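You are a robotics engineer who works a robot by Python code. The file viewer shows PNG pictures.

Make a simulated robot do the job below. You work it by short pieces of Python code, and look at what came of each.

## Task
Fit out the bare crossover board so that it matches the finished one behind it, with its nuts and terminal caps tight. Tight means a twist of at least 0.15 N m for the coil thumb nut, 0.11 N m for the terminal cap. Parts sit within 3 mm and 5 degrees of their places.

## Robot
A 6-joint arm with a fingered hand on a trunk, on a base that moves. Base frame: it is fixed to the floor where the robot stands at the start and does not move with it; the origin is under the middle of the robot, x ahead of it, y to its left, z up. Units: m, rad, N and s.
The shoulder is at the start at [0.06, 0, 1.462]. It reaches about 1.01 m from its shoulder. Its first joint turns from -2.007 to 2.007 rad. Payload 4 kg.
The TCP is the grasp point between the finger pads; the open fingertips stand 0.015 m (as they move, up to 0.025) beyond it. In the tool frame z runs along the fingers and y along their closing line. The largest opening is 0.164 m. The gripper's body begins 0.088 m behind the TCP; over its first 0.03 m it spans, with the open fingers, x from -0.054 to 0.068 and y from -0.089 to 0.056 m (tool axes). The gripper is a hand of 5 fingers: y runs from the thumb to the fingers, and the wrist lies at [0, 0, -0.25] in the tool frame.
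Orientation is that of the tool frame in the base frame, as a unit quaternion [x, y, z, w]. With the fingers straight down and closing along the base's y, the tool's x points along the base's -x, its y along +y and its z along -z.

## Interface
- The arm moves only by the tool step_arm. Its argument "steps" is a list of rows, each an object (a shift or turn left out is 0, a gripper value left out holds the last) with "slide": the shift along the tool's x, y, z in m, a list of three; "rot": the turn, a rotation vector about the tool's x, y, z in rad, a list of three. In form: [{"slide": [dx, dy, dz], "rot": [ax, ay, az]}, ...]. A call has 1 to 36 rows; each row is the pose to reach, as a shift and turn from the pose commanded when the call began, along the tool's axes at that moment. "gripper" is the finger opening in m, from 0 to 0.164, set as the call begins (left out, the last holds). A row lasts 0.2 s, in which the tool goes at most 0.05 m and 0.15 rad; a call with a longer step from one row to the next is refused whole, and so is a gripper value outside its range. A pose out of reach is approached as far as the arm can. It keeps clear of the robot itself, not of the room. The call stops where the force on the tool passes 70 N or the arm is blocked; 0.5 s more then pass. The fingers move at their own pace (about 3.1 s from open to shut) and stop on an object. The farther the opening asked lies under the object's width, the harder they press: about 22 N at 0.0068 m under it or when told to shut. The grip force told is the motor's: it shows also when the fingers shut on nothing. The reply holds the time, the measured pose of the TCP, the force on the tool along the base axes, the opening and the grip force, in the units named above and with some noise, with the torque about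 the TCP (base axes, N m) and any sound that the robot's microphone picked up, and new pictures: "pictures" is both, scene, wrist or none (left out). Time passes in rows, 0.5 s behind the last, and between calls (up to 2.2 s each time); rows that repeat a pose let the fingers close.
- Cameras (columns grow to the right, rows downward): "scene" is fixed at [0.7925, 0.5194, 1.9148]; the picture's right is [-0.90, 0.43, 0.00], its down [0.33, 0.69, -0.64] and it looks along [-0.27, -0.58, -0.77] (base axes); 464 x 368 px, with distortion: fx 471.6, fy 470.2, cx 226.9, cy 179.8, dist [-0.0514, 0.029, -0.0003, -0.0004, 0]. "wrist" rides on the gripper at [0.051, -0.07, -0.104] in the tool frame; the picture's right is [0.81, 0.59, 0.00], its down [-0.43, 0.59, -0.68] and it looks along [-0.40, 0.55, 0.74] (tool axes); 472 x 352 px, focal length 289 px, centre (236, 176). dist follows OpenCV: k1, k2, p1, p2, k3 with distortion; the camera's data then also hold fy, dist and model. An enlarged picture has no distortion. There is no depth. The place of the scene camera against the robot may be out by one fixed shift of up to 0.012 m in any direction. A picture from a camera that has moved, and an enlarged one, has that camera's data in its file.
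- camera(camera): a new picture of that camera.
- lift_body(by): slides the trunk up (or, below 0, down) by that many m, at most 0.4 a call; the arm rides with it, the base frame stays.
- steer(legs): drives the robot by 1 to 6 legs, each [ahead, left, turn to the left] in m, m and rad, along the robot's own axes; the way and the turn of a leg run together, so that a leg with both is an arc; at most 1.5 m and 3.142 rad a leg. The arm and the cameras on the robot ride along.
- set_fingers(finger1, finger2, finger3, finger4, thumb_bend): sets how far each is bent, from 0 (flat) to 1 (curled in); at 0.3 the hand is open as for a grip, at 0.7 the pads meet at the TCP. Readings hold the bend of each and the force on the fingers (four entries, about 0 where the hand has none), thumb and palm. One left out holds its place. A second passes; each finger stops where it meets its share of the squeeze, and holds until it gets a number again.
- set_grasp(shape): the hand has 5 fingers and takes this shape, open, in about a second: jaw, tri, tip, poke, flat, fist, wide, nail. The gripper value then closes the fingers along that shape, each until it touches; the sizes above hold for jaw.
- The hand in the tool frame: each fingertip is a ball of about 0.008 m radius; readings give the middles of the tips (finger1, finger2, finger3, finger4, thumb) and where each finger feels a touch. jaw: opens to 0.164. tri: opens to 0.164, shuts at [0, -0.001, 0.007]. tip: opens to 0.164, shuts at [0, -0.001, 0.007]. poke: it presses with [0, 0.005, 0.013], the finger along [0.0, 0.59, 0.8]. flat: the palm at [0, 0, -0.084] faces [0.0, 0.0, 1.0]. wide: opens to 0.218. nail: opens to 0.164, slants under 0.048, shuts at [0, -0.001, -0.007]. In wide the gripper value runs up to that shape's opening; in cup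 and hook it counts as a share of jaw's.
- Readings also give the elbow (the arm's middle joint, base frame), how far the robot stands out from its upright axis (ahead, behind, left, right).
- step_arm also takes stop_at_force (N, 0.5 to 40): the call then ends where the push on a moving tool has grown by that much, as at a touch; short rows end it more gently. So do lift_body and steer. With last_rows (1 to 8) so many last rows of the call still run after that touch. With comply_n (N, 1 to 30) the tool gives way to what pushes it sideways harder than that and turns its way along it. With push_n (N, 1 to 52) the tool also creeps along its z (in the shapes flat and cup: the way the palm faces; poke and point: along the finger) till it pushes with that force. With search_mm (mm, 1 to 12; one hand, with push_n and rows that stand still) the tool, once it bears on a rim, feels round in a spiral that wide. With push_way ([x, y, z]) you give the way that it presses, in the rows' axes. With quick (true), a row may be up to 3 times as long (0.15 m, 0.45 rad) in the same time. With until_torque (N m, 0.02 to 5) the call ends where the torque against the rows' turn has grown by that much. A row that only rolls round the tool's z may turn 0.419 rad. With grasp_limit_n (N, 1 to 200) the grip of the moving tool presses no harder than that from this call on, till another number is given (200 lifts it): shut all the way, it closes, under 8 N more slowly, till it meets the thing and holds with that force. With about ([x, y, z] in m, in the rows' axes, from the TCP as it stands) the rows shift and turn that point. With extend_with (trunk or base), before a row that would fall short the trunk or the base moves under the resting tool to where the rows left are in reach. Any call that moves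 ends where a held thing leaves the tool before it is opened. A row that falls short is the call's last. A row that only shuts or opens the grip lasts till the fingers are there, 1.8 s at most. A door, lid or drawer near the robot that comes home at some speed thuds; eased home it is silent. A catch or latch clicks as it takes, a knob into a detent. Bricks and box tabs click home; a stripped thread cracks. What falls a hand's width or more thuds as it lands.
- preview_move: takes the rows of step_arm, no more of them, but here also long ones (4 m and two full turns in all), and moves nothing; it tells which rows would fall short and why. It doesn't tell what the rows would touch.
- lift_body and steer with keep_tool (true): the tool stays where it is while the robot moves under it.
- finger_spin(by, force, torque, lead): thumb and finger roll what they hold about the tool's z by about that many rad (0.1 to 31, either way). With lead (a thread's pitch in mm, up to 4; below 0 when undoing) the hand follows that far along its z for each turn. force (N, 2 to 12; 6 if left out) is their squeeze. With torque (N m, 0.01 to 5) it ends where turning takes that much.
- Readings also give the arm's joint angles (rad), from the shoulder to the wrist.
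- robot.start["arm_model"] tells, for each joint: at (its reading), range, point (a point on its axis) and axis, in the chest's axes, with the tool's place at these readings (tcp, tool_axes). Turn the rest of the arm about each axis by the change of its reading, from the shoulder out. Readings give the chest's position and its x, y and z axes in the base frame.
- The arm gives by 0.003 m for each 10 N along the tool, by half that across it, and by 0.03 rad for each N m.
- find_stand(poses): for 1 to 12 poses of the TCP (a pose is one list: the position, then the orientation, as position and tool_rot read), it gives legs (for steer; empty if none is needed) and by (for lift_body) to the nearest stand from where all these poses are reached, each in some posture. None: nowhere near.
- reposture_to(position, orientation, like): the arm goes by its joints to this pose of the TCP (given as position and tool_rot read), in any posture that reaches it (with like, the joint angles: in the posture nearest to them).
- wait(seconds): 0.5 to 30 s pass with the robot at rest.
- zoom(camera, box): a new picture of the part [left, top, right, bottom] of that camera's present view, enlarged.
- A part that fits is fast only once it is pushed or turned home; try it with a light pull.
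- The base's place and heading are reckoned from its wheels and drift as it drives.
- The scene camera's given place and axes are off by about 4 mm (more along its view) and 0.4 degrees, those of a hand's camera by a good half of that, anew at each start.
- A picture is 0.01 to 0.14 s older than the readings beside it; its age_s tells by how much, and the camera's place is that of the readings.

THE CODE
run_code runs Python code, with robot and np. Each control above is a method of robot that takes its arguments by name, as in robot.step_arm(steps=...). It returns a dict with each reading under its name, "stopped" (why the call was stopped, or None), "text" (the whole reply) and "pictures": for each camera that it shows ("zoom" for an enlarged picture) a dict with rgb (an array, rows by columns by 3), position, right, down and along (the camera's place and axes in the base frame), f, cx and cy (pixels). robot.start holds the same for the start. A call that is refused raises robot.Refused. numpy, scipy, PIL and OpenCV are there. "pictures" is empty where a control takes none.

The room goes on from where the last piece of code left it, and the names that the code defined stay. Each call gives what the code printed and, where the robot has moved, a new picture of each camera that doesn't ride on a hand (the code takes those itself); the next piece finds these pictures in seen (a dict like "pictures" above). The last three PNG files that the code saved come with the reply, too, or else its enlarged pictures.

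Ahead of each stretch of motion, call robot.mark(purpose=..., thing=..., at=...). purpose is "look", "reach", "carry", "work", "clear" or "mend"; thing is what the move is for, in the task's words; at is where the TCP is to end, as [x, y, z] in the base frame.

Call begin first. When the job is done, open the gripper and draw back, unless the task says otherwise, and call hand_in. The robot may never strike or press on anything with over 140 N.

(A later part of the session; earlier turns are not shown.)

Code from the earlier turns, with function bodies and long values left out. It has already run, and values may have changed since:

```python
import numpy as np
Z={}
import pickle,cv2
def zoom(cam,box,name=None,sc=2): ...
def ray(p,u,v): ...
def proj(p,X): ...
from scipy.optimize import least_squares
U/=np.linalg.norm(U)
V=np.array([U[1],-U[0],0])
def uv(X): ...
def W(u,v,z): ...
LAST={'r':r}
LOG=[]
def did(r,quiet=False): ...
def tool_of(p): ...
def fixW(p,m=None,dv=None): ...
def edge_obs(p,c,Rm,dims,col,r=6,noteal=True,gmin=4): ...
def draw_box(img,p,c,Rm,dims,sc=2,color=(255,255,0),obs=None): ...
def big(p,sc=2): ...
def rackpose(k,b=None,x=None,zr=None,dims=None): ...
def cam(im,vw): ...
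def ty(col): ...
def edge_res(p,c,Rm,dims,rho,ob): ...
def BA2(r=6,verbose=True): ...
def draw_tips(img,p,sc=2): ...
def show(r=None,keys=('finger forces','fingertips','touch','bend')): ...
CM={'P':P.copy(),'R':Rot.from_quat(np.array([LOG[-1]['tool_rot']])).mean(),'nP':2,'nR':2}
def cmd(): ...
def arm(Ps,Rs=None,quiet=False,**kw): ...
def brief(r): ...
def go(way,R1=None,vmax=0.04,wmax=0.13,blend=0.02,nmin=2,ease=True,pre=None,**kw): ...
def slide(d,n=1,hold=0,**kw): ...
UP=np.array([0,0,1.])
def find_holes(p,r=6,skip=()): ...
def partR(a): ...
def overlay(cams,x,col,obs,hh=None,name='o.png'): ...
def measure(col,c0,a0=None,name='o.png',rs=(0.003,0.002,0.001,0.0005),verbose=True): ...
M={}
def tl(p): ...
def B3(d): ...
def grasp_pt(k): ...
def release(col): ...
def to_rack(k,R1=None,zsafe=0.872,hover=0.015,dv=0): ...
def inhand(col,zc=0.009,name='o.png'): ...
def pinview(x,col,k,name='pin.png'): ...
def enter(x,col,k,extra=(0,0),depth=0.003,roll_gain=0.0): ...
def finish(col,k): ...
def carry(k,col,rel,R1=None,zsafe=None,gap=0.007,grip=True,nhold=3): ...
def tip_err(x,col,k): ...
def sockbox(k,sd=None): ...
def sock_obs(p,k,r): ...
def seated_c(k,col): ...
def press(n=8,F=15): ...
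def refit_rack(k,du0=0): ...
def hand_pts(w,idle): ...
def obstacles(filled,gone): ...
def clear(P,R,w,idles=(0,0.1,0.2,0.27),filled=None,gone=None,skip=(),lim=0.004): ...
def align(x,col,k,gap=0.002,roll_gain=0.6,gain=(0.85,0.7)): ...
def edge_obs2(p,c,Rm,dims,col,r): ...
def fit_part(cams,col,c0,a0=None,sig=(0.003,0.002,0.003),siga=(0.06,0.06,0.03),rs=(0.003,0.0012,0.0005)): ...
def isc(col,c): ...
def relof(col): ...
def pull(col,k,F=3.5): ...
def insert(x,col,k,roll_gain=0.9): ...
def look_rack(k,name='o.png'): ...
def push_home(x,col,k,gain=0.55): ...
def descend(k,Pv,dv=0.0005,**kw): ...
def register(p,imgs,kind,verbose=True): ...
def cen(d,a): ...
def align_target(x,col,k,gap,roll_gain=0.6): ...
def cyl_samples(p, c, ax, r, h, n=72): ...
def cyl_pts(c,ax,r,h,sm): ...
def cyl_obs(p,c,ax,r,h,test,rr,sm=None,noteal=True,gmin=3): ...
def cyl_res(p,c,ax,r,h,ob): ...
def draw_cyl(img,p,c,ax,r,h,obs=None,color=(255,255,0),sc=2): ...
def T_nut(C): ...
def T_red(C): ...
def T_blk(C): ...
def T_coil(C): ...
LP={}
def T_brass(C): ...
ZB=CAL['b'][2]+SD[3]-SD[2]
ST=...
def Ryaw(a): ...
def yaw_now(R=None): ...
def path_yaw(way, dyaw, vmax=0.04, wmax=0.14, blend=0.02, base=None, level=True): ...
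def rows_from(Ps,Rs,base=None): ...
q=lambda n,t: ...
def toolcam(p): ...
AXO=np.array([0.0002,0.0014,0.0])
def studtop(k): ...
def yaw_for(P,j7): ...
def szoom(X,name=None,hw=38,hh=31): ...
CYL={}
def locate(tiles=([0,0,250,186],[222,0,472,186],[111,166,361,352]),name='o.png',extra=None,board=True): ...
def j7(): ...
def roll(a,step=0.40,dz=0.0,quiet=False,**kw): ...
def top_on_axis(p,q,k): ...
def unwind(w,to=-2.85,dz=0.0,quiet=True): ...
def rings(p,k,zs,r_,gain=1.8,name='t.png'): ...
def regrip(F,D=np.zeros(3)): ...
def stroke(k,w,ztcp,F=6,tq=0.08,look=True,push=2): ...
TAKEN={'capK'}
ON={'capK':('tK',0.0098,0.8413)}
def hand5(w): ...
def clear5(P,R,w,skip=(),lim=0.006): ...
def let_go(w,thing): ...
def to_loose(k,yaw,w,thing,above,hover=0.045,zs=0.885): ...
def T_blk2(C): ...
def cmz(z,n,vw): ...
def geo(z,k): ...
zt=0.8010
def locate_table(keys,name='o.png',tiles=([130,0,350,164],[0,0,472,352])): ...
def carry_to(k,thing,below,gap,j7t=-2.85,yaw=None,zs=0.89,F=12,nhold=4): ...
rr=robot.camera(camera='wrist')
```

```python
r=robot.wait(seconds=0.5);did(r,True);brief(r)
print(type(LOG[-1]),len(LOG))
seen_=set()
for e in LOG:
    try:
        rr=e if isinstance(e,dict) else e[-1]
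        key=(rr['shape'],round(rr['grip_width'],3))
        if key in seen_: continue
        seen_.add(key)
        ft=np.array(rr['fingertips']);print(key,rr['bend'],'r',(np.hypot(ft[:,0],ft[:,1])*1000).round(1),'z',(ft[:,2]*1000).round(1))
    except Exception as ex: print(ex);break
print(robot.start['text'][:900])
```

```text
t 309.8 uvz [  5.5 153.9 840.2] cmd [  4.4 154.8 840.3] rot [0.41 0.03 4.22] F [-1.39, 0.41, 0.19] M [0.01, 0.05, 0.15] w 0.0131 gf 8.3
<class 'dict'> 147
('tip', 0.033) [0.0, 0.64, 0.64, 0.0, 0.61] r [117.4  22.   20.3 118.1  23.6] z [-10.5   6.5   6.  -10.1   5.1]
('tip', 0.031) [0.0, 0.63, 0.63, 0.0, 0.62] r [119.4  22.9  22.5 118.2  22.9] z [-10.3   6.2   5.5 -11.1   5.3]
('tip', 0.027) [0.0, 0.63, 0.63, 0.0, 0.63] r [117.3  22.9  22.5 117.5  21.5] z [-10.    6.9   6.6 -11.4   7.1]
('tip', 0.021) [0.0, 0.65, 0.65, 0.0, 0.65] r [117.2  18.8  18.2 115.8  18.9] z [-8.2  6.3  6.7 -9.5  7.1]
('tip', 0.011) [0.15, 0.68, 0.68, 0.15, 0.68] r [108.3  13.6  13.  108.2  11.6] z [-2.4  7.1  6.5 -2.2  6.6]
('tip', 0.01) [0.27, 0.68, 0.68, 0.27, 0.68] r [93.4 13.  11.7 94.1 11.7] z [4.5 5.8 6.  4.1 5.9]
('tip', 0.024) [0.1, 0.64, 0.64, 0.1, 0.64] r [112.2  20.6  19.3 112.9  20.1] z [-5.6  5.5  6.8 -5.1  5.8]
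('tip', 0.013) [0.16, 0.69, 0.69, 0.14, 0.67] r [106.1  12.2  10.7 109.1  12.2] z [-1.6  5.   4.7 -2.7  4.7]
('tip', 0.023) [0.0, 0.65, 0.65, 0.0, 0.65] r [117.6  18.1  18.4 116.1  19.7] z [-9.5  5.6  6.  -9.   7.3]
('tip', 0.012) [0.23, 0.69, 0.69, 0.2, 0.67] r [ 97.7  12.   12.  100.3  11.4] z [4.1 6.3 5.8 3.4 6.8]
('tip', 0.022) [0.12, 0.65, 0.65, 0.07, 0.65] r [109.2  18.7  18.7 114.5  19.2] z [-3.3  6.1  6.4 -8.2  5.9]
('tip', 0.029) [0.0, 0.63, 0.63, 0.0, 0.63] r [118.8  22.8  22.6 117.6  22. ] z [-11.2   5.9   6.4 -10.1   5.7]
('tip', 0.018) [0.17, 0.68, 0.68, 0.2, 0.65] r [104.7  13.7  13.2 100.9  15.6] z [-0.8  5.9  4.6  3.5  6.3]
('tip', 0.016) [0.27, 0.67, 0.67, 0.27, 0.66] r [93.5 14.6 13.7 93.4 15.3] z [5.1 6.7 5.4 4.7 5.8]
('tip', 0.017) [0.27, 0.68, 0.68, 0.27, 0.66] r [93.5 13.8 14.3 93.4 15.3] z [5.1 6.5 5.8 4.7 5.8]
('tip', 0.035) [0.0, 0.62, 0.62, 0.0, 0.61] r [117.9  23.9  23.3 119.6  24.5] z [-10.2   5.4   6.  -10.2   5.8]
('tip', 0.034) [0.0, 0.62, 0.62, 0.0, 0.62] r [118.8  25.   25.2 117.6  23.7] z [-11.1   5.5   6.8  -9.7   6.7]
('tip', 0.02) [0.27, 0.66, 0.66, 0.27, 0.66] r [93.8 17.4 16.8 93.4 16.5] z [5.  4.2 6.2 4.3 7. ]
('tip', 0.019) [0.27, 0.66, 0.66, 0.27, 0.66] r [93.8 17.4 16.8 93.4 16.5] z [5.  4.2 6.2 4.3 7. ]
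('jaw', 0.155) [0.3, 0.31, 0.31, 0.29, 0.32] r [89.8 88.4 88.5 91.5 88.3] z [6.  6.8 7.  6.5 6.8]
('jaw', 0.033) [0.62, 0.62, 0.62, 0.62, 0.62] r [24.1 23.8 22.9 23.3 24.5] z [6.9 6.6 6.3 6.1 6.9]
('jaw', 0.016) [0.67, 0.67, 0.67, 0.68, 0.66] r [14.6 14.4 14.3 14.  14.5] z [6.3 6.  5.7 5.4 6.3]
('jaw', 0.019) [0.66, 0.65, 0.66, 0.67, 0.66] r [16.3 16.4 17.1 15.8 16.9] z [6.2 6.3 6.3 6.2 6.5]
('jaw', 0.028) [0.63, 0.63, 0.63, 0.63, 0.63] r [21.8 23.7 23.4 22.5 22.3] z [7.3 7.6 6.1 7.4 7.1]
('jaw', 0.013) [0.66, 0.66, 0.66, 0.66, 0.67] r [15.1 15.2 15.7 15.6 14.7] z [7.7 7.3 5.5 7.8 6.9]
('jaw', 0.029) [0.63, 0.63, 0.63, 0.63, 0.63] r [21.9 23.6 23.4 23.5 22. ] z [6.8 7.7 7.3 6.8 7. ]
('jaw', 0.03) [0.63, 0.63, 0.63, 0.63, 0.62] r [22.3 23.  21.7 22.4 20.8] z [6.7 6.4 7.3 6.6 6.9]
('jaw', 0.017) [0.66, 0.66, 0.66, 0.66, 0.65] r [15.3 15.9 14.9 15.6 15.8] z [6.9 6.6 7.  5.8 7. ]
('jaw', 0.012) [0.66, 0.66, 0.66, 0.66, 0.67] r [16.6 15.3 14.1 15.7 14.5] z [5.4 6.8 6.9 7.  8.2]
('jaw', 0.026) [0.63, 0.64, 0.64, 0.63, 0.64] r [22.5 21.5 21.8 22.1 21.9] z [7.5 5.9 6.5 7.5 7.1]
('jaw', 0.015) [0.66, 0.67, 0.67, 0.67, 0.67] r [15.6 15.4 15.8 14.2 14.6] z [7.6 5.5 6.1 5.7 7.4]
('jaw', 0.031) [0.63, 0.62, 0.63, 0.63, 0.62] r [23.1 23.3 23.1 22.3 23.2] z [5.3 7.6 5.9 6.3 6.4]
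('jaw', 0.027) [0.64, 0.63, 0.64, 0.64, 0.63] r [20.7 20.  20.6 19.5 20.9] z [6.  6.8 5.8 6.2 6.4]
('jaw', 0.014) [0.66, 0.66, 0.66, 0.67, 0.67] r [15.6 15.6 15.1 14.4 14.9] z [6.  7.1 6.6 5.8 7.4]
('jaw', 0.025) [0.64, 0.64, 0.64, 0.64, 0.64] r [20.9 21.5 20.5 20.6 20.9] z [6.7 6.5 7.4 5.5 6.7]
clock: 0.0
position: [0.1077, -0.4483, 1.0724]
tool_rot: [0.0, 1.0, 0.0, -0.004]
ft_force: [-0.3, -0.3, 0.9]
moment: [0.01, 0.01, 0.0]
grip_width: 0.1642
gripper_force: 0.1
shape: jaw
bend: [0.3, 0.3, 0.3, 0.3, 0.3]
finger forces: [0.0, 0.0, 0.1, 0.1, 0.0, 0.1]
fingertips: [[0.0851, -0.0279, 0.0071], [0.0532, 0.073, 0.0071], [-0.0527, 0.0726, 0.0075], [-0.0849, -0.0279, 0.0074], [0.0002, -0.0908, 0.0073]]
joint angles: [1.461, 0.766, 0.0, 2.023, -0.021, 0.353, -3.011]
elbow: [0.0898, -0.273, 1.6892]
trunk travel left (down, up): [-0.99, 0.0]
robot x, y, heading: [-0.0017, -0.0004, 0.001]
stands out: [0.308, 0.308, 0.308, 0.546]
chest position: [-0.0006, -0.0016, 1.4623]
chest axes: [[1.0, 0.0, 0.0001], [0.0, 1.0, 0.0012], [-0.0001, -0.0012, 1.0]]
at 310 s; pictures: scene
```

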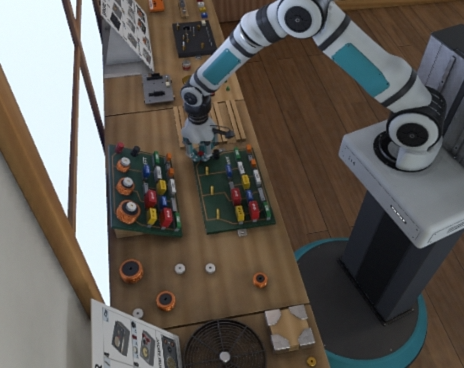

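```python
ON['capR']=('tR',0.0098,0.8413)
CYL['capR']=(W(ST['tR'][0],ST['tR'][1],0.8226),0.0098,0.0171,T_red,False)
for w in (0.026,0.035,0.045,0.052): print(w,clear5(CM['P'],CM['R'],w,skip=('tR','btR','capR'),lim=0.01))
print('yaw now',np.degrees(yaw_now()),j7())
for k,s in (('coilS','s0'),('coilM','s1'),('coilL','s2')):
    w=2*LP[k]['r']+0.016;G=LP[k]['c']+UP*(LP[k]['h']-0.002)
    print(k,'j7=0 yaw',np.degrees(yaw_for(G,0)).round(0))
    for a in range(-120,121,12):
        c=clear5(G,Ryaw(np.radians(a)),w,skip=(k,),lim=0.014)
        c2=clear5(W(*ST[s][:2],ZB+LP[k]['h']-0.002),Ryaw(np.radians(a)),w-0.006,skip=(s,),lim=0.014)
        print('  ',a,c,'|',c2)
Z['c']=szoom(LP['coilS']['c'],'c1',hw=24,hh=20)
```

```text
0.026 {'capK': (1.9, 'th')}
0.035 {'tK': (9.9, 'th'), 'btK': (9.7, 'th'), 'capK': (-0.7, 'th')}
0.045 {'tK': (6.7, 'th'), 'btK': (6.0, 'th'), 'capK': (-3.7, 'th')}
0.052 {'tK': (4.1, 'th'), 'btK': (3.9, 'th'), 'capK': (-6.1, 'th')}
yaw now 3.833836716656583 -0.656
coilS j7=0 yaw 20.0
   -120 {'bench': (1.4, 'f1')} | {'board': (2.3, 'f1'), 'bench': (12.8, 'f1'), 'btR': (13.4, 'f2'), 'capR': (4.7, 'f2')}
   -108 {'bench': (1.4, 'f1')} | {'A0': (10.6, 'f4'), 'board': (2.3, 'f1'), 'bench': (12.8, 'f1'), 'capR': (6.2, 'f2')}
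   -96 {'bench': (1.4, 'f1')} | {'A0': (6.2, 'f4'), 'board': (2.3, 'f1'), 'bench': (12.8, 'f1'), 'capR': (12.0, 'f2')}
   -84 {'bench': (1.4, 'f1')} | {'A0': (3.3, 'f4'), 'board': (2.3, 'f1'), 'bench': (12.8, 'f1'), 'capK': (13.3, 'f3')}
   -72 {'bench': (1.4, 'f1')} | {'A0': (2.3, 'f4'), 'board': (2.3, 'f1'), 'bench': (12.8, 'f1')}
   -60 {'bench': (1.4, 'f1')} | {'A0': (7.2, 'f4'), 'board': (2.3, 'f1'), 'bench': (12.8, 'f1'), 'capR': (8.3, 'f3')}
   -48 {'bench': (1.4, 'f1')} | {'board': (2.3, 'f1'), 'bench': (12.8, 'f1'), 'btR': (13.4, 'f3'), 'capR': (4.7, 'f3')}
   -36 {'bench': (1.4, 'f1')} | {'A0': (10.6, 'th'), 'board': (2.3, 'f1'), 'bench': (12.8, 'f1'), 'capR': (6.2, 'f3')}
   -24 {'bench': (1.4, 'f1')} | {'A0': (6.2, 'th'), 'board': (2.3, 'f1'), 'bench': (12.8, 'f1'), 'capR': (12.0, 'f3')}
   -12 {'bench': (1.4, 'f1')} | {'A0': (3.3, 'th'), 'board': (2.3, 'f1'), 'bench': (12.8, 'f1'), 'capK': (13.3, 'f4')}
   0 {'bench': (1.4, 'f1')} | {'A0': (2.3, 'th'), 'board': (2.3, 'f1'), 'bench': (12.8, 'f1')}
   12 {'bench': (1.4, 'f1')} | {'A0': (7.2, 'th'), 'board': (2.3, 'f1'), 'bench': (12.8, 'f1'), 'capR': (8.3, 'f4')}
   24 {'bench': (1.4, 'f1')} | {'board': (2.3, 'f1'), 'bench': (12.8, 'f1'), 'btR': (13.4, 'f4'), 'capR': (4.7, 'f4')}
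   36 {'bench': (1.4, 'f1')} | {'A0': (10.6, 'f1'), 'board': (2.3, 'f1'), 'bench': (12.8, 'f1'), 'capR': (6.2, 'f4')}
   48 {'bench': (1.4, 'f1')} | {'A0': (6.2, 'f1'), 'board': (2.3, 'f1'), 'bench': (12.8, 'f1'), 'capR': (12.0, 'f4')}
   60 {'bench': (1.4, 'f1')} | {'A0': (3.3, 'f1'), 'board': (2.3, 'f1'), 'bench': (12.8, 'f1'), 'capK': (13.3, 'th')}
   72 {'bench': (1.4, 'f1')} | {'A0': (2.3, 'f1'), 'board': (2.3, 'f1'), 'bench': (12.8, 'f1')}
   84 {'bench': (1.4, 'f1')} | {'A0': (7.2, 'f1'), 'board': (2.3, 'f1'), 'bench': (12.8, 'f1'), 'capR': (8.3, 'th')}
   96 {'bench': (1.4, 'f1')} | {'board': (2.3, 'f1'), 'bench': (12.8, 'f1'), 'btR': (13.4, 'th'), 'capR': (4.7, 'th')}
   108 {'bench': (1.4, 'f1')} | {'A0': (10.6, 'f2'), 'board': (2.3, 'f1'), 'bench': (12.8, 'f1'), 'capR': (6.2, 'th')}
   120 {'bench': (1.4, 'f1')} | {'A0': (6.2, 'f2'), 'board': (2.3, 'f1'), 'bench': (12.8, 'f1'), 'capR': (12.0, 'th')}
coilM j7=0 yaw 14.0
   -120 {'bench': (5.4, 'f1')} | {'A2': (7.0, 'f4'), 'board': (6.3, 'f2')}
   -108 {'bench': (5.4, 'f1')} | {'A2': (-0.2, 'f4'), 'board': (6.3, 'f2')}
   -96 {'bench': (5.4, 'f1'), 'card': (9.7, 'cam')} | {'A2': (-2.5, 'f4'), 'board': (6.3, 'f2')}
   -84 {'bench': (5.4, 'f1'), 'card': (-2.5, 'cam')} | {'sockA1': (12.0, 'f4'), 'A2': (7.3, 'f4'), 'board': (6.3, 'f1')}
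   -72 {'bench': (5.4, 'f1'), 'card': (-8.8, 'cam')} | {'sockA1': (11.2, 'f4'), 'board': (6.3, 'f1')}
   -60 {'bench': (5.4, 'f1'), 'card': (-8.8, 'cam')} | {'sockA1': (12.0, 'f4'), 'board': (6.3, 'f1')}
   -48 {'bench': (5.4, 'f1'), 'card': (-8.8, 'cam')} | {'A2': (7.0, 'th'), 'board': (6.3, 'f1')}
   -36 {'bench': (5.4, 'f1'), 'card': (-1.3, 'cam')} | {'A2': (-0.2, 'th'), 'board': (6.3, 'f1')}
   -24 {'bench': (5.4, 'f1')} | {'A2': (-2.5, 'th'), 'board': (6.3, 'f1')}
   -12 {'bench': (5.4, 'f1')} | {'sockA1': (12.0, 'th'), 'A2': (7.3, 'th'), 'board': (6.3, 'f1')}
   0 {'bench': (5.4, 'f1')} | {'sockA1': (11.2, 'th'), 'board': (6.3, 'f1')}
   12 {'bench': (5.4, 'f1')} | {'sockA1': (12.0, 'th'), 'board': (6.3, 'f1')}
   24 {'bench': (5.4, 'f1')} | {'A2': (7.0, 'f1'), 'board': (6.3, 'f1')}
   36 {'bench': (5.4, 'f1')} | {'A2': (-0.2, 'f1'), 'board': (6.3, 'f1')}
   48 {'bench': (5.4, 'f1')} | {'A2': (-2.5, 'f1'), 'board': (6.3, 'f1')}
   60 {'bench': (5.4, 'f1')} | {'sockA1': (12.0, 'f1'), 'A2': (7.3, 'f1'), 'board': (6.3, 'f1')}
   72 {'bench': (5.4, 'f1')} | {'sockA1': (11.2, 'f1'), 'board': (6.3, 'f1')}
   84 {'bench': (5.4, 'f1')} | {'sockA1': (12.0, 'f1'), 'board': (6.3, 'f1')}
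   96 {'bench': (5.4, 'f1')} | {'A2': (7.0, 'f2'), 'board': (6.3, 'f1')}
   108 {'bench': (5.4, 'f1')} | {'A2': (-0.2, 'f2'), 'board': (6.3, 'f1')}
   120 {'bench': (5.4, 'f1')} | {'A2': (-2.5, 'f2'), 'board': (6.3, 'f1')}
coilL j7=0 yaw 4.0
   -120 {'bench': (11.4, 'f2')} | {'sockA2': (11.9, 'f3'), 'A2': (-5.8, 'f3'), 'sockA3': (12.7, 'f3'), 'A3': (7.7, 'f3'), 'board': (12.3, 'f2')}
   -108 {'bench': (11.4, 'f2')} | {'A2': (-2.2, 'f3'), 'A3': (2.3, 'f4'), 'board': (12.3, 'f2')}
   -96 {'bench': (11.4, 'f2')} | {'A2': (5.0, 'f3'), 'sockA3': (10.4, 'f4'), 'A3': (-2.4, 'f4'), 'board': (12.3, 'f2')}
   -84 {'bench': (11.4, 'f1')} | {'sockA3': (8.1, 'f4'), 'A3': (-4.6, 'f4'), 'board': (12.3, 'f2')}
   -72 {'bench': (11.4, 'f1')} | {'sockA3': (7.4, 'f4'), 'A3': (-5.6, 'f4'), 'board': (12.3, 'f1')}
   -60 {'bench': (11.4, 'f1')} | {'A2': (3.6, 'f4'), 'sockA3': (8.2, 'f4'), 'A3': (-2.1, 'f4'), 'board': (12.3, 'f1')}
   -48 {'bench': (11.4, 'f1')} | {'sockA2': (11.9, 'f4'), 'A2': (-5.8, 'f4'), 'sockA3': (12.7, 'f4'), 'A3': (7.7, 'f4'), 'board': (12.3, 'f1')}
   -36 {'bench': (11.4, 'f1')} | {'A2': (-2.2, 'f4'), 'A3': (2.3, 'th'), 'board': (12.3, 'f1')}
   -24 {'bench': (11.4, 'f1')} | {'A2': (5.0, 'f4'), 'sockA3': (10.4, 'th'), 'A3': (-2.4, 'th'), 'board': (12.3, 'f3')}
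   -12 {'bench': (11.4, 'f1')} | {'sockA3': (8.1, 'th'), 'A3': (-4.6, 'th'), 'board': (12.3, 'f3')}
   0 {'bench': (11.4, 'f1')} | {'sockA3': (7.4, 'th'), 'A3': (-5.6, 'th'), 'board': (12.3, 'f1')}
   12 {'bench': (11.4, 'f1')} | {'A2': (3.6, 'th'), 'sockA3': (8.2, 'th'), 'A3': (-2.1, 'th'), 'board': (12.3, 'f1')}
   24 {'bench': (11.4, 'f1')} | {'sockA2': (11.9, 'th'), 'A2': (-5.8, 'th'), 'sockA3': (12.7, 'th'), 'A3': (7.7, 'th'), 'board': (12.3, 'f1')}
   36 {'bench': (11.4, 'f1')} | {'A2': (-2.2, 'th'), 'A3': (2.3, 'f1'), 'board': (12.3, 'f1')}
   48 {'bench': (11.4, 'f1')} | {'A2': (5.0, 'th'), 'sockA3': (10.4, 'f1'), 'A3': (-2.4, 'f1'), 'board': (12.3, 'f1')}
   60 {'bench': (11.4, 'f1')} | {'sockA3': (8.1, 'f1'), 'A3': (-4.6, 'f1'), 'board': (12.3, 'f1')}
   72 {'bench': (11.4, 'f1')} | {'sockA3': (7.4, 'f1'), 'A3': (-5.6, 'f1'), 'board': (12.3, 'f1')}
   84 {'bench': (11.4, 'f1'), 'fin2': (6.0, 'cam')} | {'A2': (3.6, 'f1'), 'sockA3': (8.2, 'f1'), 'A3': (-2.1, 'f1'), 'board': (12.3, 'f1')}
   96 {'bench': (11.4, 'f1'), 'fin2': (-6.2, 'cam')} | {'sockA2': (11.9, 'f1'), 'A2': (-5.8, 'f1'), 'sockA3': (12.7, 'f1'), 'A3': (7.7, 'f1'), 'board': (12.3, 'f1')}
   108 {'bench': (11.4, 'f1'), 'fin2': (-8.2, 'cam')} | {'A2': (-2.2, 'f1'), 'A3': (2.3, 'f2'), 'board': (12.3, 'f1')}
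   120 {'bench': (11.4, 'f1'), 'fin2': (-8.2, 'cam')} | {'A2': (5.0, 'f1'), 'sockA3': (10.4, 'f2'), 'A3': (-2.4, 'f2'), 'board': (12.3, 'f1')}
at 310 s; pictures: c1.png
```

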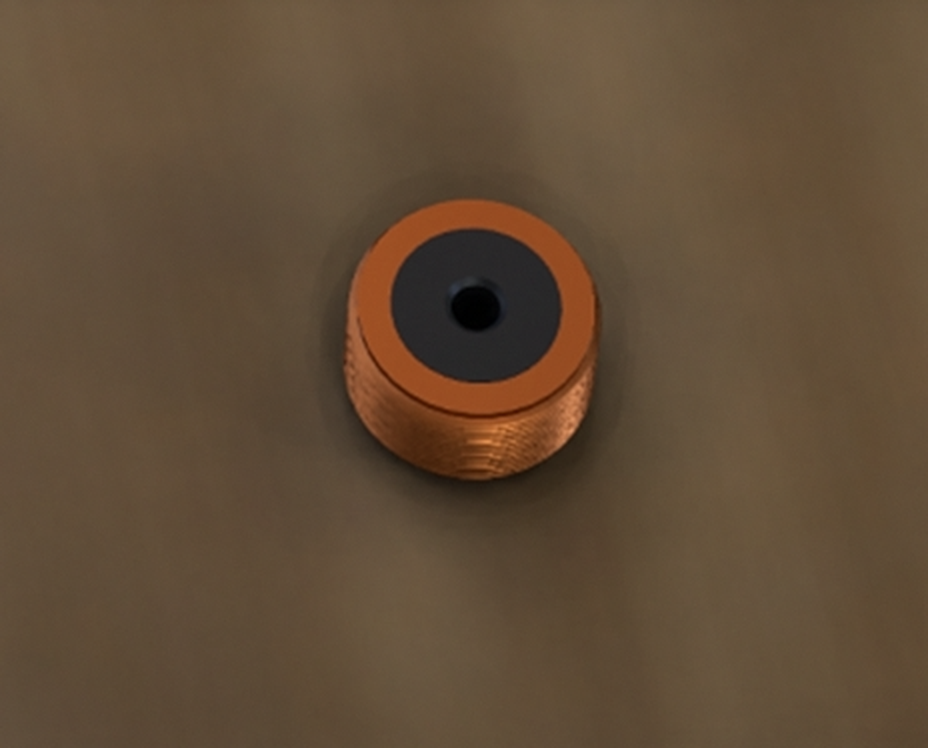

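```python
for k,s,rng in (('coilS','s0',range(10,50,4)),('coilM','s1',range(-16,30,4)),('coilL','s2',range(8,56,3))):
    w=2*LP[k]['r']+0.008
    print(k)
    for a in rng:
        c2=clear5(W(*ST[s][:2],ZB+LP[k]['h']+0.001),Ryaw(np.radians(a)),w,skip=(s,'board','bench'),lim=0.014)
        print('  ',a,c2)
```

```text
coilS
   10 {'A0': (7.5, 'th'), 'capR': (10.7, 'f4')}
   14 {'A0': (9.9, 'th'), 'capR': (8.9, 'f4')}
   18 {'A0': (12.6, 'th'), 'capR': (7.6, 'f4')}
   22 {'capR': (6.7, 'f4')}
   26 {'capR': (6.3, 'f4')}
   30 {'capR': (6.5, 'f4')}
   34 {'A0': (13.2, 'f1'), 'capR': (7.2, 'f4')}
   38 {'A0': (11.4, 'f1'), 'capR': (8.4, 'f4')}
   42 {'A0': (9.8, 'f1'), 'capR': (10.1, 'f4')}
   46 {'A0': (8.4, 'f1'), 'capR': (12.1, 'f4')}
coilM
   -16 {'A2': (4.7, 'th')}
   -12 {'A2': (8.1, 'th')}
   -8 {'sockA1': (13.8, 'th'), 'A2': (11.5, 'th')}
   -4 {'sockA1': (13.6, 'th')}
   0 {'sockA1': (13.5, 'th')}
   4 {'sockA1': (13.6, 'th')}
   8 {'sockA1': (13.8, 'th')}
   12 {}
   16 {'A2': (13.8, 'f1')}
   20 {'A2': (10.9, 'f1')}
   24 {'A2': (8.1, 'f1')}
   28 {'A2': (5.6, 'f1')}
coilL
   8 {'A2': (7.5, 'th'), 'sockA3': (10.2, 'th'), 'A3': (-3.9, 'th')}
   11 {'A2': (4.9, 'th'), 'sockA3': (10.5, 'th'), 'A3': (-2.3, 'th')}
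   14 {'A2': (2.3, 'th'), 'sockA3': (11.0, 'th'), 'A3': (-0.2, 'th')}
   17 {'A2': (-0.2, 'th'), 'sockA3': (11.9, 'th'), 'A3': (2.1, 'th')}
   20 {'A2': (-2.4, 'th'), 'sockA3': (12.9, 'th'), 'A3': (4.6, 'th')}
   23 {'A2': (-4.1, 'th'), 'A3': (7.0, 'th')}
   26 {'A2': (-4.5, 'th'), 'A3': (9.5, 'th')}
   29 {'A2': (-3.4, 'th'), 'A3': (8.4, 'f1')}
   32 {'A2': (-2.0, 'th'), 'A3': (6.5, 'f1')}
   35 {'A2': (-0.6, 'th'), 'A3': (4.7, 'f1')}
   38 {'A2': (0.7, 'th'), 'A3': (3.3, 'f1')}
   41 {'A2': (2.1, 'th'), 'A3': (2.0, 'f1')}
   44 {'A2': (3.8, 'th'), 'sockA3': (13.7, 'f1'), 'A3': (0.8, 'f1')}
   47 {'A2': (5.6, 'th'), 'sockA3': (13.0, 'f1'), 'A3': (-0.3, 'f1')}
   50 {'A2': (7.6, 'th'), 'sockA3': (12.3, 'f1'), 'A3': (-1.3, 'f1')}
   53 {'A2': (9.6, 'th'), 'sockA3': (11.7, 'f1'), 'A3': (-2.1, 'f1')}
at 310 s; pictures: none, as the robot has not moved
```

```python
let_go(0.024,'red terminal cap')
def to_loose(k,yaw,w,thing,above,hover=0.045,zs=0.885,first=0.016):
    G=LP[k]['c']+UP*(LP[k]['h']+above);robot.mark(purpose='reach',thing=thing,at=list(G))
    P=CM['P'];a=P.copy();a[2]=max(zs,P[2]+0.03);b=G.copy();b[2]=max(zs,G[2]+hover+0.012)
    Ps,Rs=path_yaw([a,b,G+UP*hover],yaw-yaw_now(),base=(P+UP*first,CM['R']))
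    kw={} if abs(LAST['r']['grip_width']-w)<0.002 else dict(gripper=w)
    arm([P+UP*first]+Ps+[Ps[-1]],[CM['R']]+Rs+[Rs[-1]],**kw);return G
G=to_loose('coilS',np.radians(12),0.050,'small coil',0.001,hover=0.04,zs=0.895)
show(keys=('fingertips','joint angles'))
Pa,Rv=locate_table(list(LP));print((uv(G)*1000).round(1))
```

```text
t 311.2 uvz [  4.2 155.2 839.2] cmd [  4.4 154.9 840. ] rot [0.25 0.05 3.81] F [-0.73, 0.44, -0.01] M [-0.01, -0.04, 0.0] w 0.0245 gf 0.0
t 315.5 uvz [453.6  66.3 862.4] cmd [452.7  66.8 862.1] rot [ 0.14 -0.18 11.44] F [0.9, 0.3, -0.2] M [0.0, -0.01, -0.01] w 0.0497 gf 0.1
    fingertips [[0.0312, -0.0104, 0.0068], [0.0186, 0.0266, 0.0073], [-0.0191, 0.0274, 0.0073], [-0.0306, -0.0102, 0.0075], [-0.0009, -0.0328, 0.007]]
    joint angles [-0.089, 0.545, 0.0, 2.225, 0.005, 0.372, 0.143]
  axis [454.3  68.4 862.7] lean deg [-0.02 -0.13] dv [ 1.  -1.1 -0.3  0.4 -2.2 -1.4] sd [0.17 0.21 0.4 ] n 0 [0, 0, 208] med 0.3
[452.4  66.9 822. ]
at 316 s; pictures: scene, o.png
```

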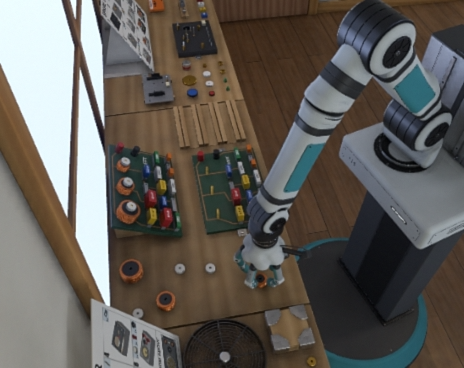

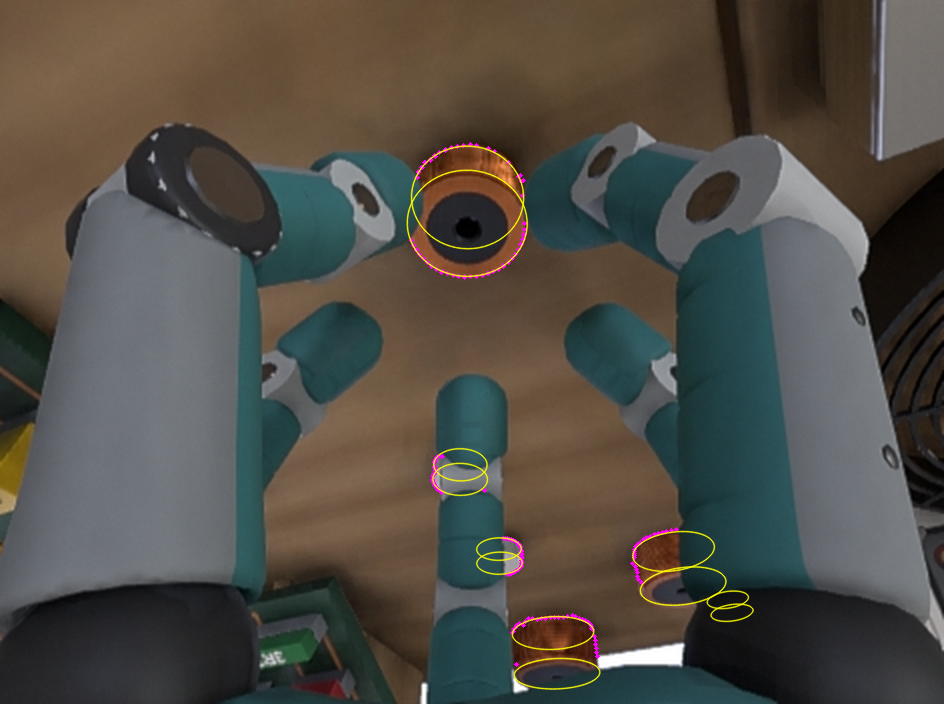

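```python
D=G-Pa;go([CM['P']+D*[1,1,0.4],CM['P']+D],None,vmax=0.015,blend=0.01)
Pa,Rv=locate_table(list(LP),name='o2.png');TAKEN.add('coilS')
assert np.linalg.norm((G-Pa)[:2])<0.002
print('height of TCP over table',Pa[2]-zt);BEL=Pa[2]-zt
T=carry_to('s0','small coil',BEL,0.006,yaw=np.radians(12),zs=0.90,F=10,nhold=4)
Pa,Rv=locate()
Z['h']=zoom('wrist',[180,110,290,200],'h')
```

```text
t 316.8 uvz [451.9  66.9 820.7] cmd [451.1  65.7 821.3] rot [ 0.16 -0.02 11.69] F [0.2, 0.3, -0.1] M [-0.02, 0.01, -0.03] w 0.0497 gf 0.1
  axis [451.2  68.7 820.4] lean deg [-0.07 -0.11] dv [ 1.5  0.7 -0.1 -0.2 -5.2 -1.1] sd [0.16 0.16 0.35] n 0 [0, 0, 160] med 0.3
Traceback (most recent call last):
  File "code122", line 4, in <module>
    assert np.linalg.norm((G-Pa)[:2])<0.002
           ^^^^^^^^^^^^^^^^^^^^^^^^^^^^^^^^
AssertionError
at 317 s; pictures: scene, o2.png
```

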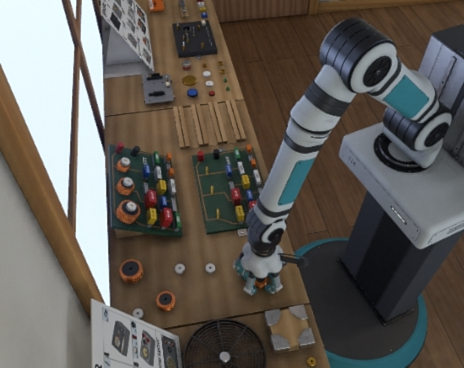

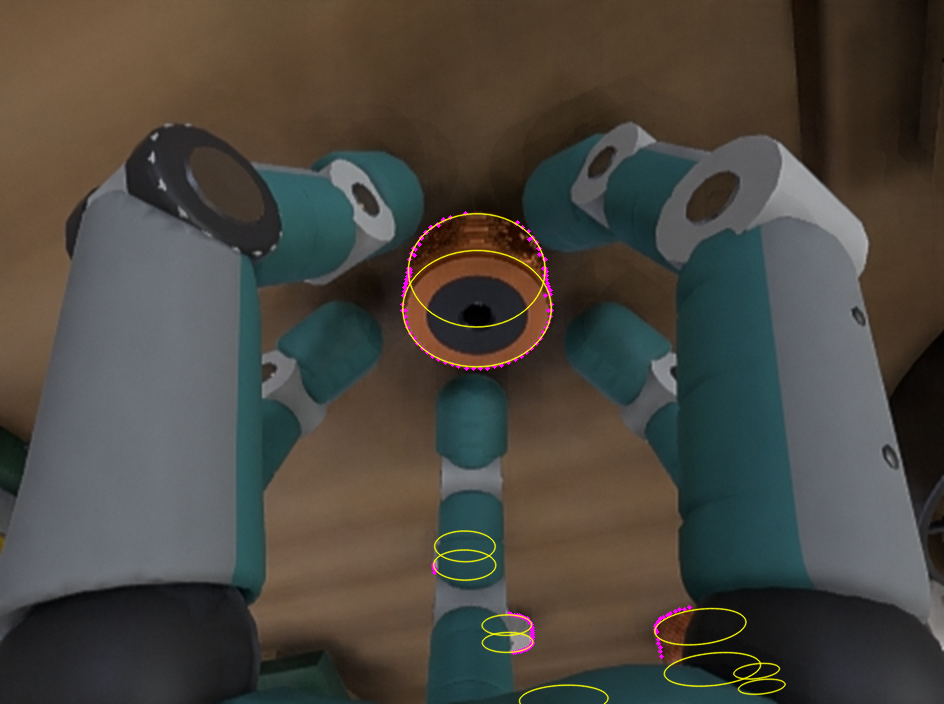

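```python
BEL=Pa[2]-zt+0.001
CM['P0']=CM['P'].copy()
def carry_to(k,thing,below,gap,j7t=-2.85,yaw=None,zs=0.89,F=12,nhold=4,D=np.zeros(3)):
    T=studtop(k);H=T+UP*(below+gap)+B3([0.0004,0.0003,0]);robot.mark(purpose='carry',thing=thing,at=list(T+UP*below))
    yt=yaw_for(H,j7t) if yaw is None else yaw
    P=CM['P']+D;a=P.copy();a[2]=zs;b=H.copy();b[2]=max(zs,H[2]+0.01)
    Ps,Rs=path_yaw([a,b,H],yt-yaw_now(),base=(P+UP*0.006,CM['R']))
    arm([P]*nhold+[P+UP*0.006]+Ps+[Ps[-1]],[CM['R']]*(nhold+1)+Rs+[Rs[-1]],gripper=0.0,grasp_limit_n=F);show(keys=('finger forces','fingertips','joint angles'))
    return T
T=carry_to('s0','small coil',BEL,0.006,yaw=np.radians(12),zs=0.90,F=10,nhold=5,D=(G-Pa)*[0.7,0.7,0]+UP*0.001)
Pa,Rv=locate()
Z['h']=zoom('wrist',[180,110,290,200],'h')
```

```text
t 321.9 uvz [ 68.3 145.  871. ] cmd [ 70.  144.5 872. ] rot [ 0.09  0.07 11.69] F [-1.0, -0.1, -1.8] M [0.01, 0.01, 0.0] w 0.0312 gf 10.0
    finger forces [8.7, 10.3, 8.8, 8.0, 9.0, 0.0]
    fingertips [[0.022, -0.0063, 0.0063], [0.014, 0.0188, 0.0069], [-0.0143, 0.0193, 0.006], [-0.0202, -0.0066, 0.0065], [0.0001, -0.0225, 0.0064]]
    joint angles [0.757, 0.703, 0.0, 1.85, 0.002, 0.59, -0.702]
  axis [ 69.4 144.6 871.1] lean deg [-0.12 -0.29] dv [ 0.2 -0.9 -1.9 -1.6 -1.1  1.5] sd [0.1  0.11 0.29] n 0 [0, 24, 48] med 0.27
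at 322 s; pictures: scene, o.png, h.png
```

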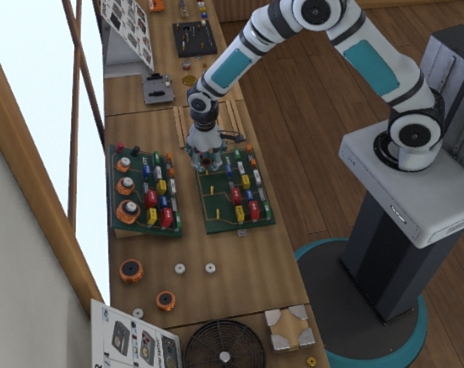

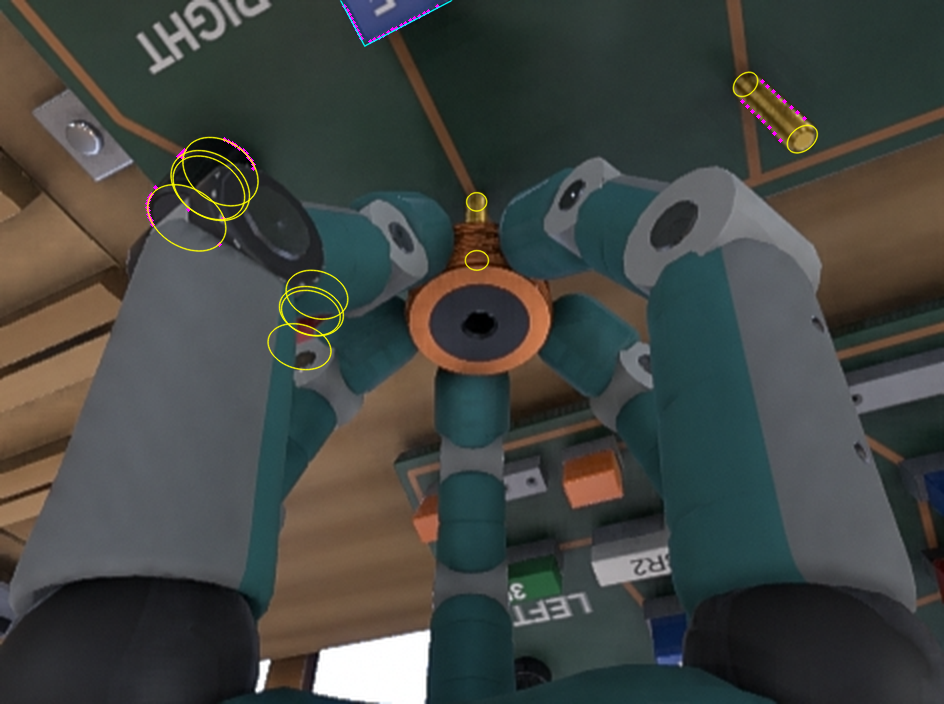

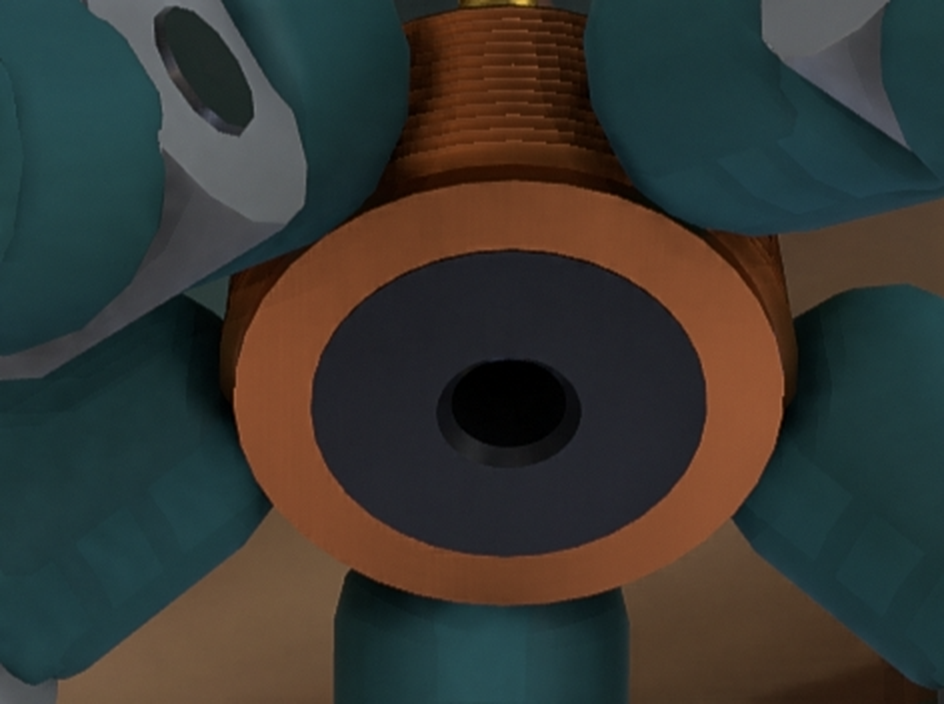

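```python
def held_disc(a,ztop,dv=None,name='t.png'):
    p=fixW(a,None,M['dv'] if dv is None else dv);im=cv2.GaussianBlur(a['rgb'].astype(np.float32),(0,0),0.8)
    f=im[...,0]-im[...,2]
    Pv,Rv=tool_of(p);Pa=Pv+Rv@AXO;c0=proj(p,np.r_[Pa[:2],ztop])
    from scipy.ndimage import map_coordinates
    pts=[]
    for th in np.linspace(0,2*np.pi,120,endpoint=False):
        rr=np.arange(15,230,0.25);x=c0[0]+rr*np.cos(th);y=c0[1]+rr*np.sin(th)
        v=map_coordinates(f,[y,x],order=1,cval=-99);i=np.argmax(v>35)
        if i<30 or i>len(rr)-30: continue
        hi=np.median(v[i+10:i+28]);lo=np.median(v[i-28:i-12]);m=(hi+lo)/2
        j=i-28+np.argmax(v[i-28:i+28]>m);pts.append((x[j],y[j]))
    pts=np.array(pts);rays=[ray(p,*q) for q in pts];o=rays[0][0];dd=np.array([d for _,d in rays])
    def res(x,tilt):
        n=np.r_[x[3:5] if tilt else [0,0],1];n=n/np.linalg.norm(n);c=np.r_[x[:2],ztop]
        X=o+dd*(((c-o)@n)/(dd@n))[:,None];return np.linalg.norm(X-c,axis=1)-x[2]
    s=least_squares(res,np.r_[Pa[:2],0.012],args=(False,),loss='cauchy',f_scale=1e-4,x_scale=1e-3)
    s2=least_squares(res,np.r_[s.x,0,0],args=(True,),loss='cauchy',f_scale=1e-4,x_scale=[1e-3]*3+[.01]*2)
    c=np.r_[s.x[:2],ztop];n=np.r_[s2.x[3:5],1]
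    print('  disc',(uv(c)*1000).round(2),'r',round(s.x[2]*1000,2),'rms',round(np.median(np.abs(s.fun))*1000,3),'off axis',((uv(c)-uv(Pa))*1000).round(2),'tilt',np.degrees([n@U,n@V]).round(2),'n',len(pts))
    return c,n
c,n=held_disc(Z['h'],Pa[2]-BEL+0.02)
print((uv(T)*1000).round(1),BEL)
```

```text
disc [ 70.1 145.2 870.6] r 12.0 rms 0.031 off axis [ 0.7  0.6 -0.5] tilt [ 0.55 -0.1 ] n 120
[ 70.1 144.  845.9] 0.02044831157852567
at 322 s; pictures: none, as the robot has not moved
```

```python
D=(T-c)*[1,1,0]*0.9;P=CM['P'].copy();drop=c[2]-0.02-ZB
zs_=[0.0015,0.003,0.005,0.007]+list(np.arange(0.011,drop+0.0025,0.004))+[drop+0.003]
r=arm([P+D-UP*z for z in zs_],stop_at_force=5);show(keys=('finger forces',))
Pa,Rv=locate()
Z['h']=zoom('wrist',[180,110,290,200],'h')
c,n=held_disc(Z['h'],Pa[2]-BEL+0.02)
```

```text
t 325.3 uvz [ 70.1 143.7 832.2] cmd [ 70.1 143.7 832.2] rot [ 0.09  0.07 11.69] F [-0.4, -0.8, 0.6] M [-0.03, 0.0, -0.03] w 0.0313 gf 10.0
    stopped in row 13: the force on the tool changed by as much as was asked; the commanded pose now lies on the row's line, as far along as the tool got
    finger forces [9.0, 10.1, 8.3, 8.5, 9.4, 0.0]
  axis [ 70.1 144.  832.2] lean deg [ 0.08 -0.27] dv [ 0.4 -1.  -2.5  0.1 -0.1  1.9] sd [0.04 0.07 0.2 ] n 0 [0, 66, 67] med 0.26
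Traceback (most recent call last):
  File "code125", line 7, in <module>
    c,n=held_disc(Z['h'],Pa[2]-BEL+0.02)
        ~~~~~~~~~^^^^^^^^^^^^^^^^^^^^^^^
  File "code124", line 14, in held_disc
    pts=np.array(pts);rays=[ray(p,*q) for q in pts];o=rays[0][0];dd=np.array([d for _,d in rays])
                                                      ~~~~^^^
IndexError: list index out of range
at 325 s; pictures: scene, o.png, h.png
```

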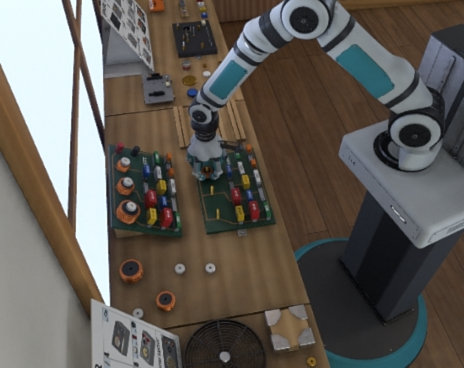

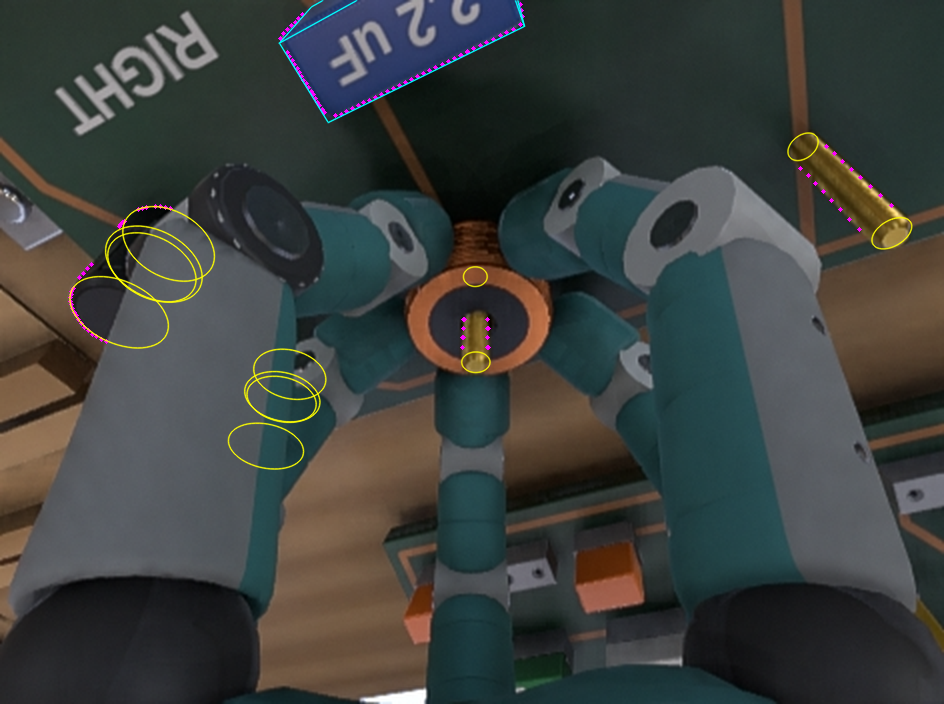

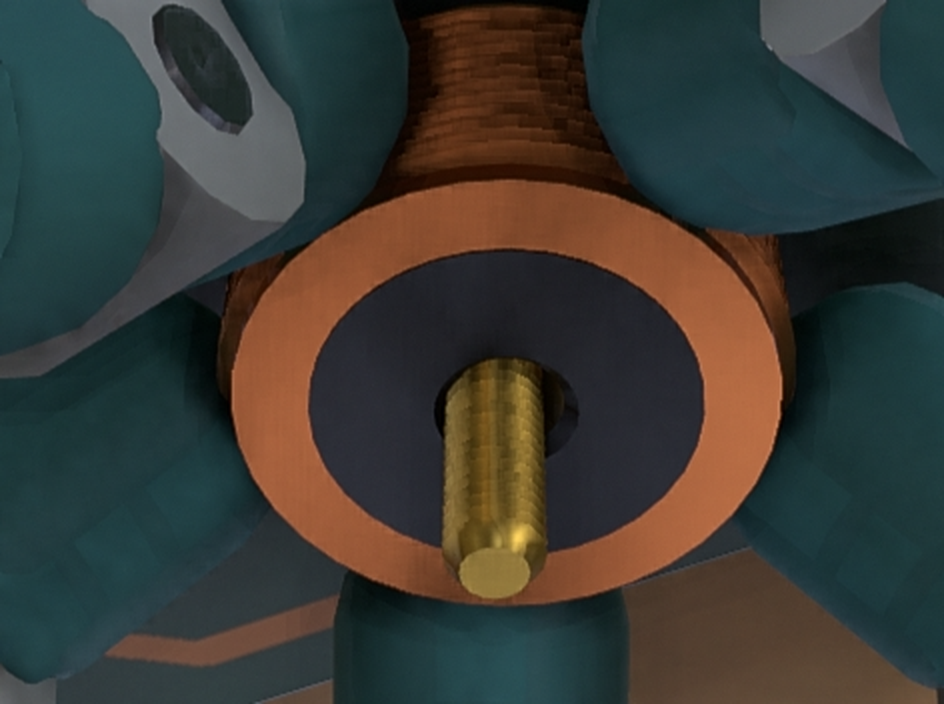

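```python
ON['coilS']=('s0',0.0175,ZB+0.02)
CYL['s0']=(W(ST['s0'][0],ST['s0'][1],ZB+0.021),0.0031,0.0115,T_brass,True)
let_go(0.041,'small coil')
G=to_loose('coilM',np.radians(8),0.060,'middle coil',0.001,hover=0.04,zs=0.897)
Pa,Rv=locate_table(list(LP));print((uv(G)*1000).round(1))
print(clear5(G,CM['R'],0.06,skip=('coilM',),lim=0.02))
```

```text
t 326.8 uvz [ 71.2 145.  832.7] cmd [ 70.7 144.3 832.4] rot [ 0.09  0.07 11.69] F [-0.53, -0.79, 0.54] M [0.01, 0.03, -0.01] w 0.0401 gf 0.1
t 331.1 uvz [467.8 313.9 864.5] cmd [467.6 313.4 865.5] rot [-0.02 -0.16  8.03] F [-1.5, 0.6, 0.1] M [0.05, -0.01, 0.0] w 0.0602 gf 0.0
  axis [467.4 314.9 865.5] lean deg [-0.42 -0.33] dv [ 1.  -0.8 -0.1 -1.  -0.3  1.4] sd [0.18 0.17 0.3 ] n 0 [0, 0, 157] med 0.28
[467.5 313.2 826. ]
{'bench': (8.4, 'f1')}
at 331 s; pictures: scene, o.png
```

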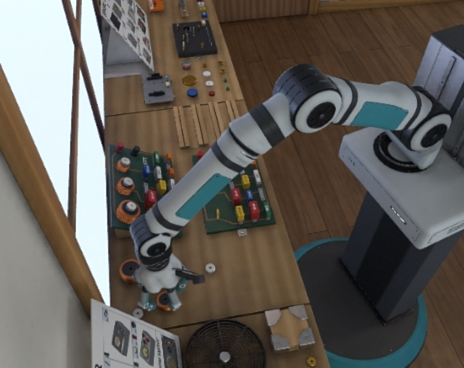

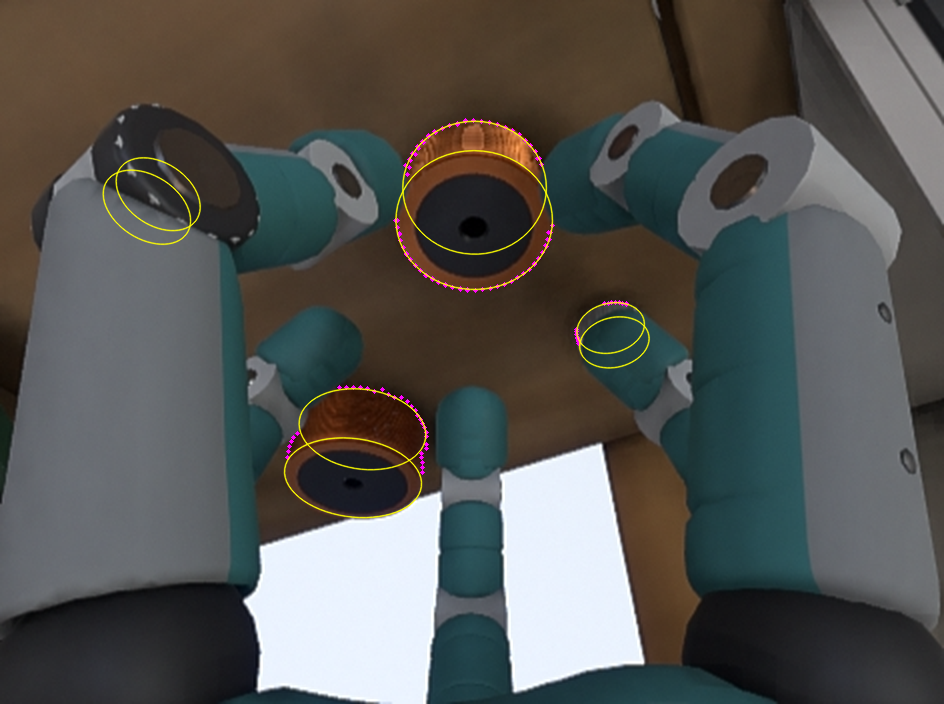

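```python
def worst_on(Ps,Rs,w,skip=(),lim=0.012):
    worst={}
    for i in range(1,len(Ps)):
        for t in (0.5,1):
            P=Ps[i-1]*(1-t)+Ps[i]*t
            for n,(g,f) in clear5(P,Rs[i],w,skip=skip,lim=lim).items():
                if g<worst.get(n,(99,))[0]: worst[n]=(g,f,i)
    return worst
def plan_carry(P,k,below,gap,yaw,zs,via=None):
    T=studtop(k);H=T+UP*(below+gap);a=P.copy();a[2]=zs;b=H.copy();b[2]=max(zs,H[2]+0.01)
    return path_yaw([a]+([via] if via is not None else [])+[b,H],yaw-yaw_now(),base=(P+UP*0.006,CM['R']))
print(worst_on(*plan_carry(G,'s1',0.025,0.006,np.radians(8),0.903),0.045,skip=('coilM','bench','s1'),lim=0.025))
D=G-Pa;go([CM['P']+D*[1,1,0.4],CM['P']+D],None,vmax=0.015,blend=0.01)
Pa,Rv=locate_table(list(LP),name='o2.png')
```

```text
{'fin2': (-2.2, 'f3', 6)}
t 332.3 uvz [467.7 310.9 826.3] cmd [467.8 311.5 826.1] rot [-0.02 -0.16  8.03] F [0.2, 0.0, 0.2] M [-0.02, -0.02, -0.01] w 0.0602 gf 0.0
  axis [466.9 312.9 826.4] lean deg [-0.45 -0.31] dv [ 1.7 -1.2 -0.9 -1.7 -0.2  0.6] sd [0.1  0.09 0.21] n 0 [0, 0, 179] med 0.23
at 332 s; pictures: scene, o2.png
```

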